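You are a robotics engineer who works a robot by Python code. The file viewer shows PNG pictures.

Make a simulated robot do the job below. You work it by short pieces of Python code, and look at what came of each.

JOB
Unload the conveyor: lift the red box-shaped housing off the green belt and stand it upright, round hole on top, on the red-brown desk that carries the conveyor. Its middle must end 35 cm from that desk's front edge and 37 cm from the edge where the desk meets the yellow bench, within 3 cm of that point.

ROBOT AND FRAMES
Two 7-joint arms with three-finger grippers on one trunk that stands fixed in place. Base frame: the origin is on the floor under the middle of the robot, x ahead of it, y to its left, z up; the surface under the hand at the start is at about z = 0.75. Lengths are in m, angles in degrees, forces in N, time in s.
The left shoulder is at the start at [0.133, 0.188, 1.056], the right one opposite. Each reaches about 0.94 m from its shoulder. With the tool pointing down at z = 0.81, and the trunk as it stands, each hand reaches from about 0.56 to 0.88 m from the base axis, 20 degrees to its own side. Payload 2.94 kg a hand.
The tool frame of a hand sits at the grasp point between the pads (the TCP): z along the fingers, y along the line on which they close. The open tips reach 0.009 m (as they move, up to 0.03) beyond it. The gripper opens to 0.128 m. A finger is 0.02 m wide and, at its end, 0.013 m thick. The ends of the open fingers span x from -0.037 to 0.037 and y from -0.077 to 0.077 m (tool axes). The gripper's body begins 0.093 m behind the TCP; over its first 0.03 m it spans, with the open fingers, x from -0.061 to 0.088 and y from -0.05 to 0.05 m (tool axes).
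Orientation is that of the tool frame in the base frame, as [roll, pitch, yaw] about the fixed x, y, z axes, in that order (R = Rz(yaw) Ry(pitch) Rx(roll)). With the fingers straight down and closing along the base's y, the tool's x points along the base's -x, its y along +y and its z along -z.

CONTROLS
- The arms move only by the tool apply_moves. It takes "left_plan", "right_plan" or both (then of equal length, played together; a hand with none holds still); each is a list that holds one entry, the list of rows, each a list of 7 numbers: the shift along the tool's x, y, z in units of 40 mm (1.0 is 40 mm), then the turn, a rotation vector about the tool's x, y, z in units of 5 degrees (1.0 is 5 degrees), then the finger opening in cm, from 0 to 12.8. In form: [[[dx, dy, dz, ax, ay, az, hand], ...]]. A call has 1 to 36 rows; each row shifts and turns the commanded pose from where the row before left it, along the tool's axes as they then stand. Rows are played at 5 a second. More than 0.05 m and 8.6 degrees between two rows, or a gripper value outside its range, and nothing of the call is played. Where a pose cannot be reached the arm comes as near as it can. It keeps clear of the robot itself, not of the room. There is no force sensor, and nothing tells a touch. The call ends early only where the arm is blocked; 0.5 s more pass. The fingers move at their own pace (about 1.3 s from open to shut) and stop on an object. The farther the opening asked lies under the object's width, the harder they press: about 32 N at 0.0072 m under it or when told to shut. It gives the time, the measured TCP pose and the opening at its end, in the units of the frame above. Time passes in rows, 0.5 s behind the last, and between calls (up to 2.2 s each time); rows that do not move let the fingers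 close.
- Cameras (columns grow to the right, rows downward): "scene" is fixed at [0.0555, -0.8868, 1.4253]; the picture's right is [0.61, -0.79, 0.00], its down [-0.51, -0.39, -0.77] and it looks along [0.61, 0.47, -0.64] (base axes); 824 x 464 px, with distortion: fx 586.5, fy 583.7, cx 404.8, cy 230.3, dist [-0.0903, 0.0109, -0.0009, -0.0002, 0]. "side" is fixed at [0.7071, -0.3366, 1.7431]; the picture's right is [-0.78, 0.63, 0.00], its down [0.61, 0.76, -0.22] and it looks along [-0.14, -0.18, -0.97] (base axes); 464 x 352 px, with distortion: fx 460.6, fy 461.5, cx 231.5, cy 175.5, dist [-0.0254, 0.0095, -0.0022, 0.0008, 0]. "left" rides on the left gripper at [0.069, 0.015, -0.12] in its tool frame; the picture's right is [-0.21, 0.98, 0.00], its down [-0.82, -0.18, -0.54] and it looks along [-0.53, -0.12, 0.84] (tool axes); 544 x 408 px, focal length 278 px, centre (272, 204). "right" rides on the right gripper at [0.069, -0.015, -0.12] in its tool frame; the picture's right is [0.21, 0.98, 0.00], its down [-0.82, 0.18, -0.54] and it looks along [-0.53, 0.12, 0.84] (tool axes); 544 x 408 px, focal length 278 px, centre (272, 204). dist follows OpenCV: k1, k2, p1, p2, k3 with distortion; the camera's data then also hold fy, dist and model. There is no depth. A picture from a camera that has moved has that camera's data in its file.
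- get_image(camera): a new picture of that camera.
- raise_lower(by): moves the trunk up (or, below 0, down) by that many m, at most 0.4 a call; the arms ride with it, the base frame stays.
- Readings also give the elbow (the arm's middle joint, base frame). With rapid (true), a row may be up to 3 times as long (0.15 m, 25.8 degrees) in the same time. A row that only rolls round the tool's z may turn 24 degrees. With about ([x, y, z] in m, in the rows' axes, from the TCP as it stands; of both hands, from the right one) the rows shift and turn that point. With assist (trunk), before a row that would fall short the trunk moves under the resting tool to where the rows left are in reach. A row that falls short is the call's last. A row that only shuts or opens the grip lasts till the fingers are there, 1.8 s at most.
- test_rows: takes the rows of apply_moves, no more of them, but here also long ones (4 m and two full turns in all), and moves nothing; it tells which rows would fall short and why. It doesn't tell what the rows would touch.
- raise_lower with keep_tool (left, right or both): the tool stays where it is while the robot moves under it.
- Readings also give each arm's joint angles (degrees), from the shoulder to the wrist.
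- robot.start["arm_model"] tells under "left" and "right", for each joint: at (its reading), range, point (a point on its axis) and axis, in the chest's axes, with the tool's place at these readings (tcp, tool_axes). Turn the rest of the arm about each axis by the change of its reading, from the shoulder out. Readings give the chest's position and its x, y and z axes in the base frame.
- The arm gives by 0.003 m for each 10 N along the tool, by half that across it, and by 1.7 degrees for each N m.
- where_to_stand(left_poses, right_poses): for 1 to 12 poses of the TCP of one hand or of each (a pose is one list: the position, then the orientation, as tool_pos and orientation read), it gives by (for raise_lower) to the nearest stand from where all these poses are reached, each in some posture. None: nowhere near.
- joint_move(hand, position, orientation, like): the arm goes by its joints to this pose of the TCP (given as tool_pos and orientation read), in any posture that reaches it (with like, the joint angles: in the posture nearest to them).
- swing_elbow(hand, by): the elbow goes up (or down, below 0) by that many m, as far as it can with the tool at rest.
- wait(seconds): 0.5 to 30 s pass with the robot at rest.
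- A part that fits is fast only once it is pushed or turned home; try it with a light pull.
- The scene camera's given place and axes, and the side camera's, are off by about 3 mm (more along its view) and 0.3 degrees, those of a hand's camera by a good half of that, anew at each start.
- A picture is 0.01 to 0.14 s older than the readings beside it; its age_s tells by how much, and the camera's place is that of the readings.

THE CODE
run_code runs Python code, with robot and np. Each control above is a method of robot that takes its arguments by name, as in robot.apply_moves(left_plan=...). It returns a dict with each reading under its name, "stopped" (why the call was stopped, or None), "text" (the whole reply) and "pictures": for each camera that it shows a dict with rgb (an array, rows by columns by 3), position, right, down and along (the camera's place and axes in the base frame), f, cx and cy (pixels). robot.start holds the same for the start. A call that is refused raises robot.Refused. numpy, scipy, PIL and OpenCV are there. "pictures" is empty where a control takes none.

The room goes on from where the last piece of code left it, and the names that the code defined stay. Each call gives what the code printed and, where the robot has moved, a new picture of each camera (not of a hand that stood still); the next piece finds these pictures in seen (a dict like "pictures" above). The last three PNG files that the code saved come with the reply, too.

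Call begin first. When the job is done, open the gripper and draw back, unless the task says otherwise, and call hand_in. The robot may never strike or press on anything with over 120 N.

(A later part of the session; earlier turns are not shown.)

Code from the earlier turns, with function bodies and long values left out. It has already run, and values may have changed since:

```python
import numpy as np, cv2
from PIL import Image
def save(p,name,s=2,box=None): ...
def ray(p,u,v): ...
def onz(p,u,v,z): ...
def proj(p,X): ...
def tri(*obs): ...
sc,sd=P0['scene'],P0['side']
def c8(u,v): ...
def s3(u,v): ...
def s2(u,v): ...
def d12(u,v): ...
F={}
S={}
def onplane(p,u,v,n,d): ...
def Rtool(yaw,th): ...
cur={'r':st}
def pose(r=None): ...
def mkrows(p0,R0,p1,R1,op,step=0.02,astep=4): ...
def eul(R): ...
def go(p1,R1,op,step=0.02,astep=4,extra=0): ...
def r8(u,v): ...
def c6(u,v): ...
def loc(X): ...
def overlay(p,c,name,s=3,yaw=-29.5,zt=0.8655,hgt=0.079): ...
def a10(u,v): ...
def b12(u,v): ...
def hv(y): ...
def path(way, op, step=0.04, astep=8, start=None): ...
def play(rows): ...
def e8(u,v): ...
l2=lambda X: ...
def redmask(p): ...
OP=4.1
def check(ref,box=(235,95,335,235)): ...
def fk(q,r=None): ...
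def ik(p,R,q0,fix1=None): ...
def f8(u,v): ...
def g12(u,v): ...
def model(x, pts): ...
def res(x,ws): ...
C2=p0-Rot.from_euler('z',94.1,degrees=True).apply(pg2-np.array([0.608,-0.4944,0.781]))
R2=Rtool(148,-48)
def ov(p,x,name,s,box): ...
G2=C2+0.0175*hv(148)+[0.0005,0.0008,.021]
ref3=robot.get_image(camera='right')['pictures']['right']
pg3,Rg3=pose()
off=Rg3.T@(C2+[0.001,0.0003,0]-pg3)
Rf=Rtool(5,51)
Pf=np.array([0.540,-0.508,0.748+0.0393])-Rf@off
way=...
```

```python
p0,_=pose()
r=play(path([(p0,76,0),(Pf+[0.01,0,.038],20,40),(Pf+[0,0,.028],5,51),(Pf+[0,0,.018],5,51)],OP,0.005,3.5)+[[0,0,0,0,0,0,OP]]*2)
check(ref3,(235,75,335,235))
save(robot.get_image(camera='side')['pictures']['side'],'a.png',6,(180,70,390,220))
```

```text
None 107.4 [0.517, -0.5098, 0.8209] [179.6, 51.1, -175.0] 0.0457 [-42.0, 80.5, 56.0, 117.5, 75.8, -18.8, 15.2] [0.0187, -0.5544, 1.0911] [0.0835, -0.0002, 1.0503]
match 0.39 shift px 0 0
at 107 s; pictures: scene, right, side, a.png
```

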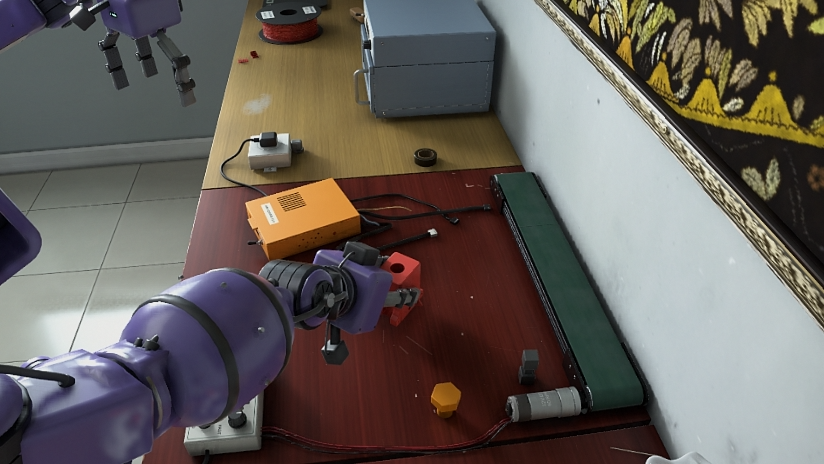

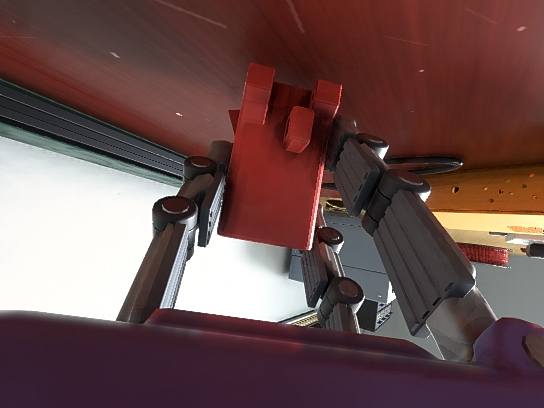

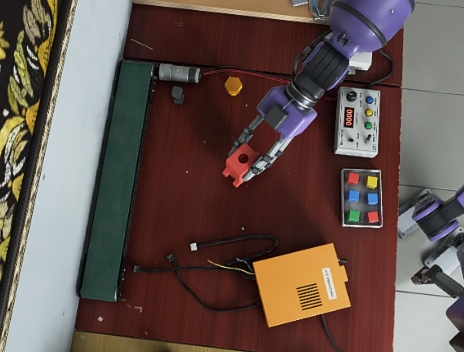

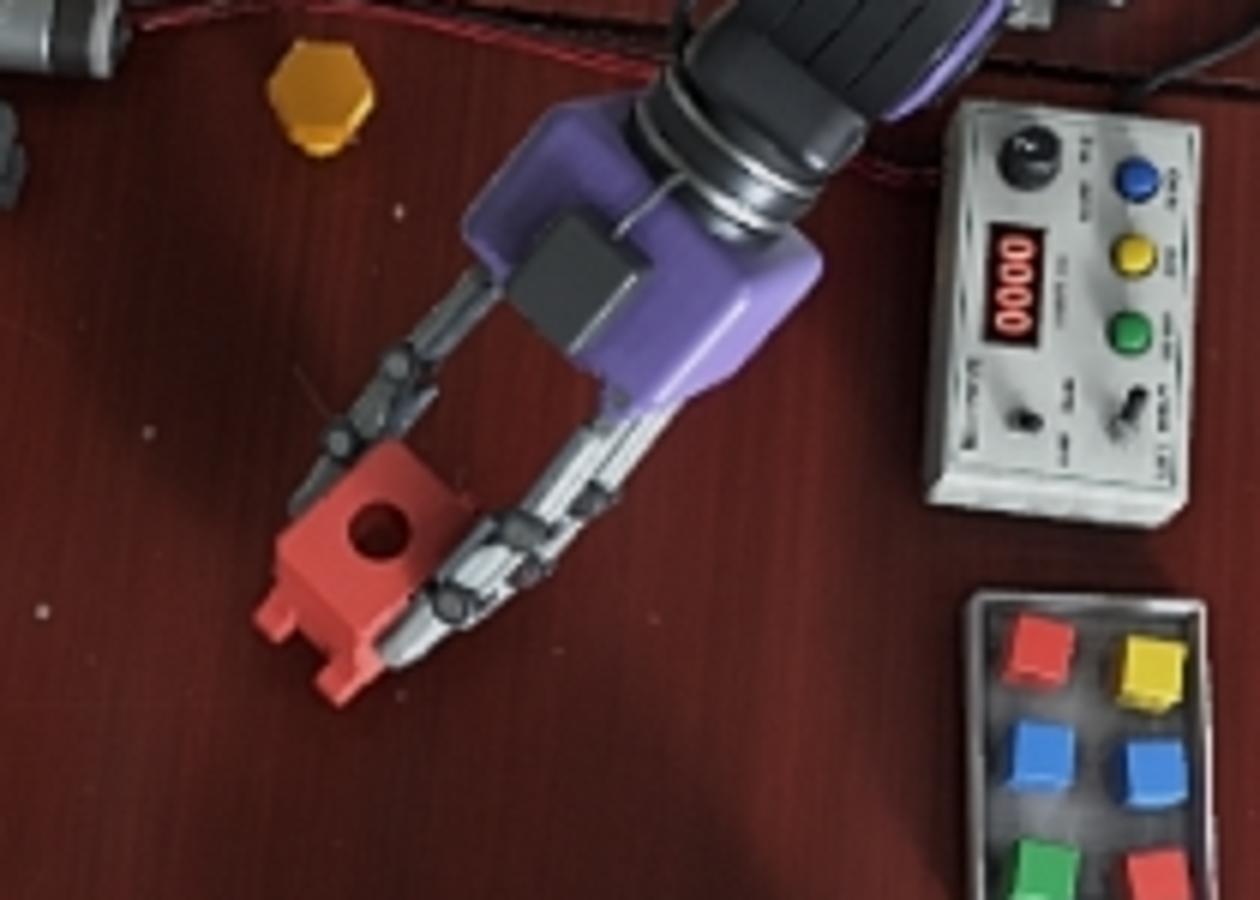

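```python
def hole(p,u,v,rad=7):
    a=p['rgb'][...,0].astype(float);u,v=int(round(u)),int(round(v))
    w=a[v-rad:v+rad+1,u-rad:u+rad+1];m=(w<(w.min()+np.percentile(w,85))/2).astype(np.uint8)
    n,lab=cv2.connectedComponents(m,connectivity=4);k=lab[rad,rad];ys,xs=np.nonzero(lab==k)
    return xs.mean()+u-rad,ys.mean()+v-rad
a=hole(seen['scene'],397,267,9);b=hole(seen['side'],243,158,7);print(a,b)
X,e=tri((seen['scene'],*a),(seen['side'],*b));print(X,e,'front',(X[0]-X[1]-.553)/2**.5,'seam',(.555-X[0]-X[1])/2**.5)
print(fk(np.array(cur['r']['right_joint angles']))[2])
r=go(Pf+[0,0,.002],Rf,OP,0.003,extra=2)
check(ref3,(235,75,335,235))
```

```text
(np.float64(394.93918918918916), np.float64(268.60135135135135)) (np.float64(244.54716981132074), np.float64(158.5754716981132))
[ 0.5327 -0.5076  0.8414] [0.0029, 0.0029] front 0.34454428836415024 seam 0.37469259680116396
[[ 0.0995 -0.1258  1.0383]
 [ 0.0911 -0.1972  1.0512]
 [ 0.0613 -0.3011  1.0662]
 [ 0.0197 -0.5533  1.091 ]
 [ 0.124  -0.5657  1.052 ]
 [ 0.3343 -0.5268  0.9714]
 [ 0.3769 -0.5228  0.9367]]
None 109.1 [0.5177, -0.5105, 0.8045] [179.7, 51.1, -175.6] 0.0457 [-40.1, 81.0, 52.1, 116.9, 71.0, -17.4, 19.1] [0.0252, -0.5535, 1.0858] [0.0836, -0.0002, 1.0502]
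match 0.4 shift px 0 0
at 109 s; pictures: scene, right, side
```

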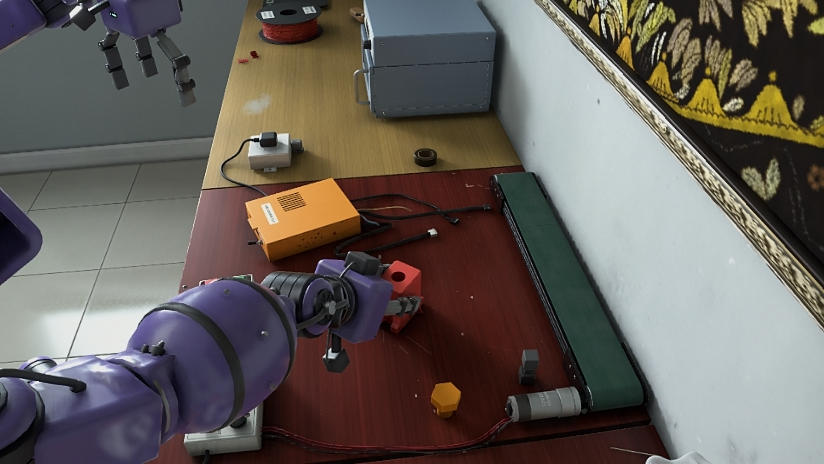

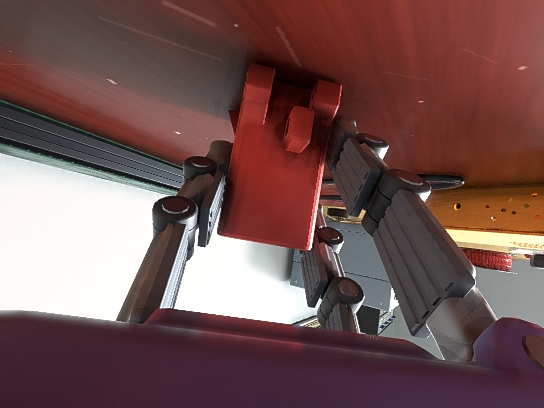

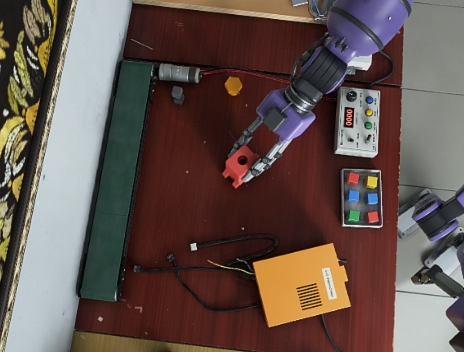

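```python
r=go(Pf+[0,0,.0007],Rf,OP,0.003,extra=2)
check(ref3,(235,75,335,235))
r=play([[0,0,0,0,0,0,o] for o in (4.5,4.9,5.4,6.2,7.5,8.5,8.5,8.5)])
```

```text
None 109.8 [0.5179, -0.5108, 0.8038] [-179.6, 50.8, -174.6] 0.0457 [-40.4, 81.1, 52.2, 116.8, 71.2, -17.2, 18.4] [0.0247, -0.5562, 1.0871] [0.0833, -0.0001, 1.0503]
match 0.4 shift px 0 0
None 112.6 [0.5183, -0.5111, 0.8009] [-179.7, 50.8, -174.7] 0.0851 [-40.4, 81.1, 52.1, 116.8, 71.2, -17.3, 18.4] [0.0247, -0.5562, 1.0871] [0.0836, -0.0002, 1.0502]
at 113 s; pictures: scene, right, side
```

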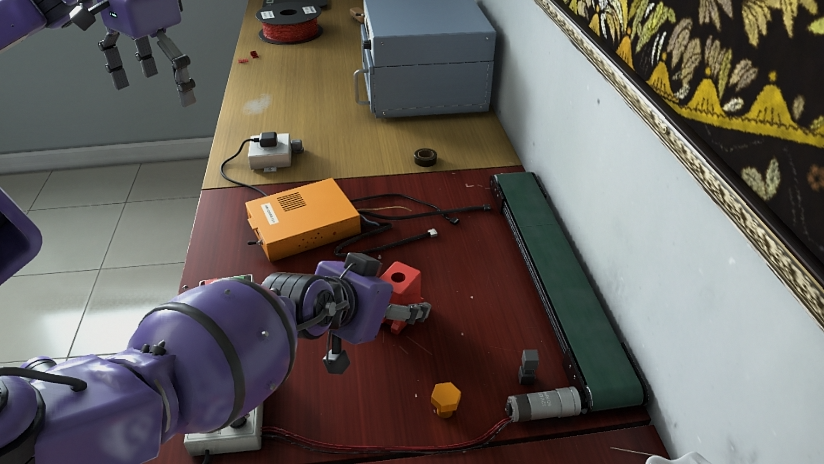

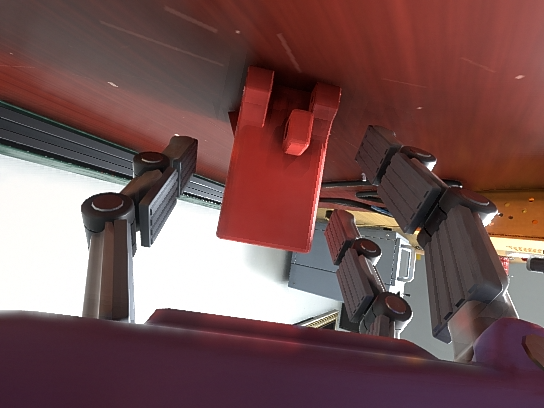

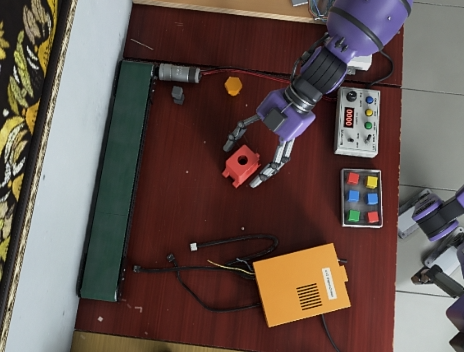

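```python
p0,_=pose()
way=[(p0,5.3,50.8),(p0+[-0.025,-0.002,0.09],5,50),(p0+[-0.03,0,0.15],5,35),([0.47,-0.50,0.99],0,5)]
t=robot.test_rows(right_plan=[path(way,8.5,0.03,8)])['text'];print(t)
if 'every row' in t:
    r=play(path(way,8.5,0.012,4)+[[0,0,0,0,0,0,12.8]]*3)
    r=robot.wait(seconds=2);cur['r']=r
```

```text
every row is in reach
None 118.1 [0.4699, -0.5004, 0.9927] [179.9, 4.9, -179.9] 0.1279 [-46.5, 97.8, 99.4, 99.0, 104.5, -99.1, 13.5] [0.1271, -0.5485, 1.1408] [0.0832, 0.0004, 1.0477]
at 120 s; pictures: scene, right, side
```

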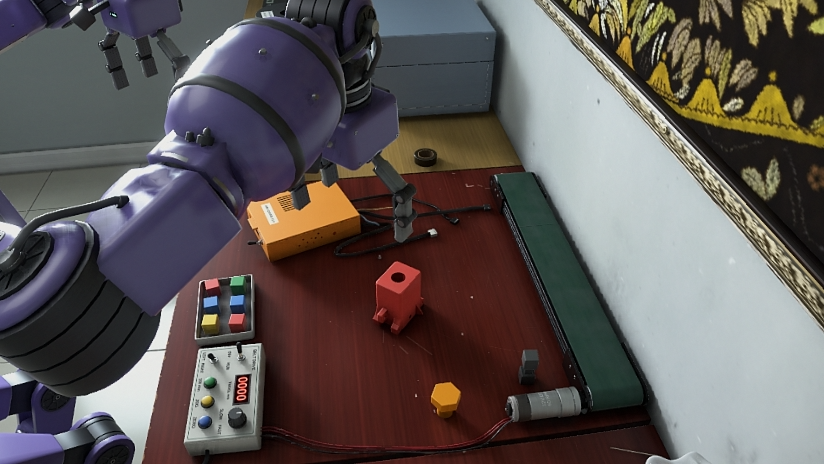

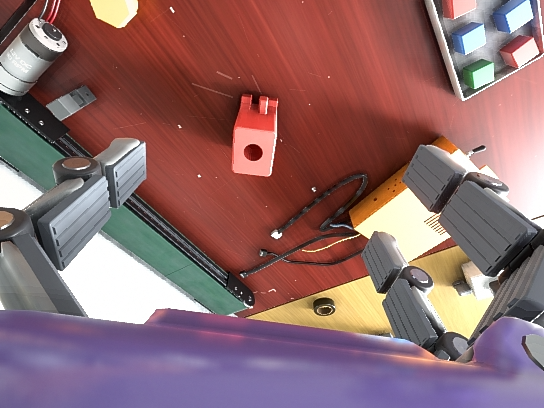

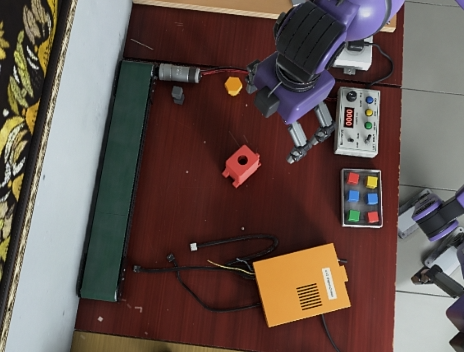

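```python
PF=seen
obs=[(PF['scene'],398,277),(PF['side'],242.5,160),(PF['right'],253,152)]
X,e=tri(*obs);print(X,e,'front',(X[0]-X[1]-.553)/2**.5,'seam',(.555-X[0]-X[1])/2**.5)
for o,k in zip(obs[:2],('sc','sd')):
    Y=onz(*o,0.828);f=np.mean([q[0]-q[1] for q in F[k]]);s_=np.mean([q[0]+q[1] for q in S[k]])
    print(k,Y,(Y[0]-Y[1]-f)/2**.5,(s_-Y[0]-Y[1])/2**.5)
d1=cv2.absdiff(PF['scene']['rgb'],sc['rgb']);d2=cv2.absdiff(PF['side']['rgb'],sd['rgb'])
im=np.zeros((464,824+464,3),np.uint8);im[:,:824]=d1;im[:352,824:]=d2
Image.fromarray(np.clip(im.astype(int)*3,0,255).astype(np.uint8)).save('c.png')
save(PF['scene'],'a.png',9,(355,245,445,345))
```

```text
[ 0.5353 -0.5108  0.8254] [0.0029, 0.0027, 0.0011] front 0.34870256740316724 seam 0.37513100071266714
sc [ 0.5306 -0.5111  0.828 ] 0.3474632496117199 0.3748673054472599
sd [ 0.5371 -0.5126  0.828 ] 0.3472922394416197 0.37949934704101573
at 120 s; pictures: c.png, a.png
```

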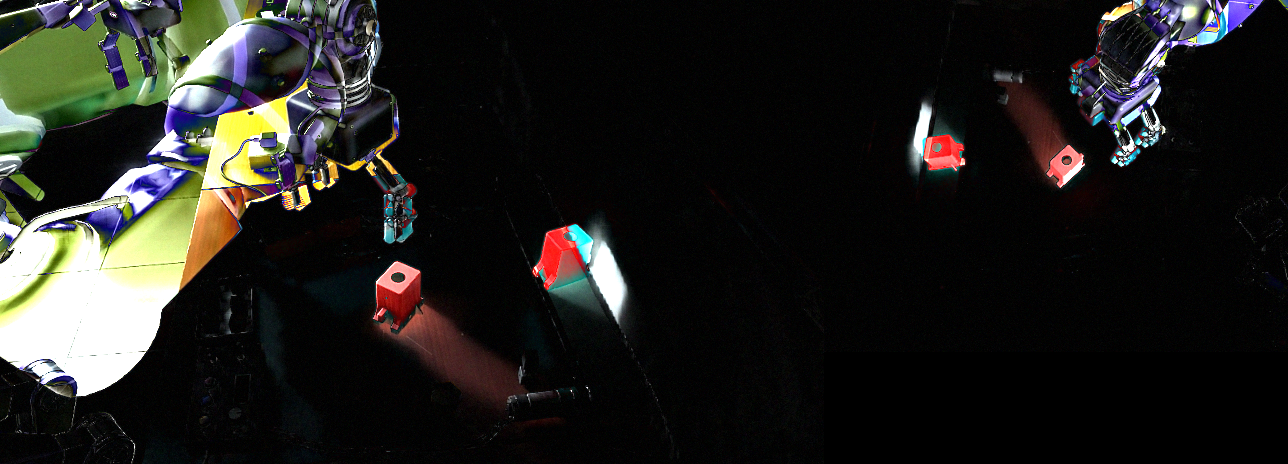

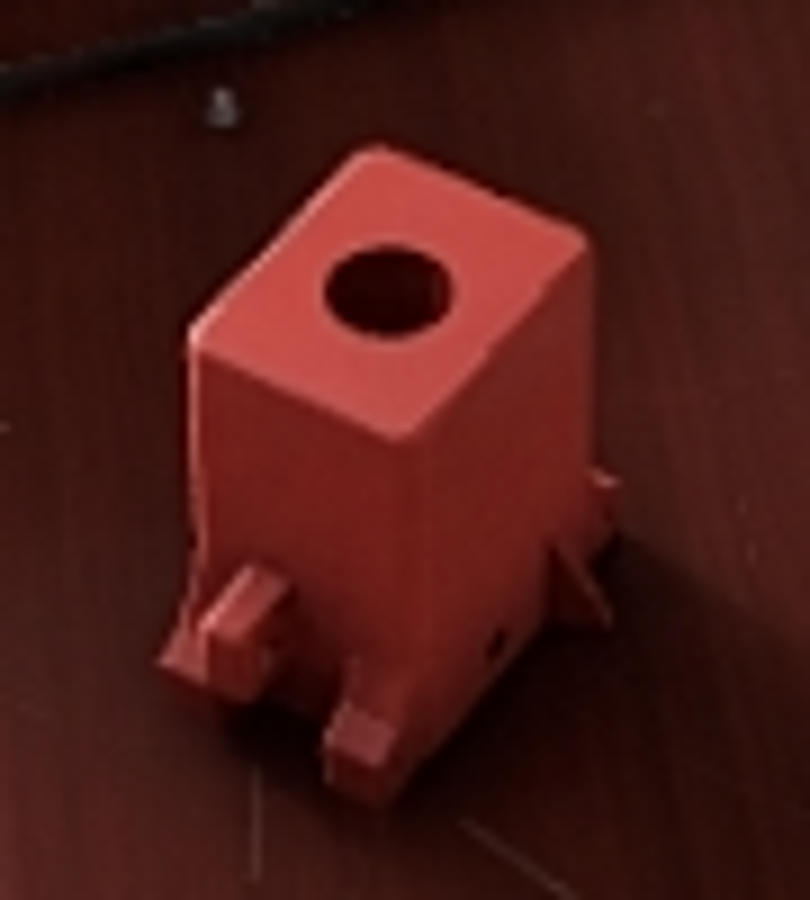

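Request:
hand_in()

```text
Handed in.
```

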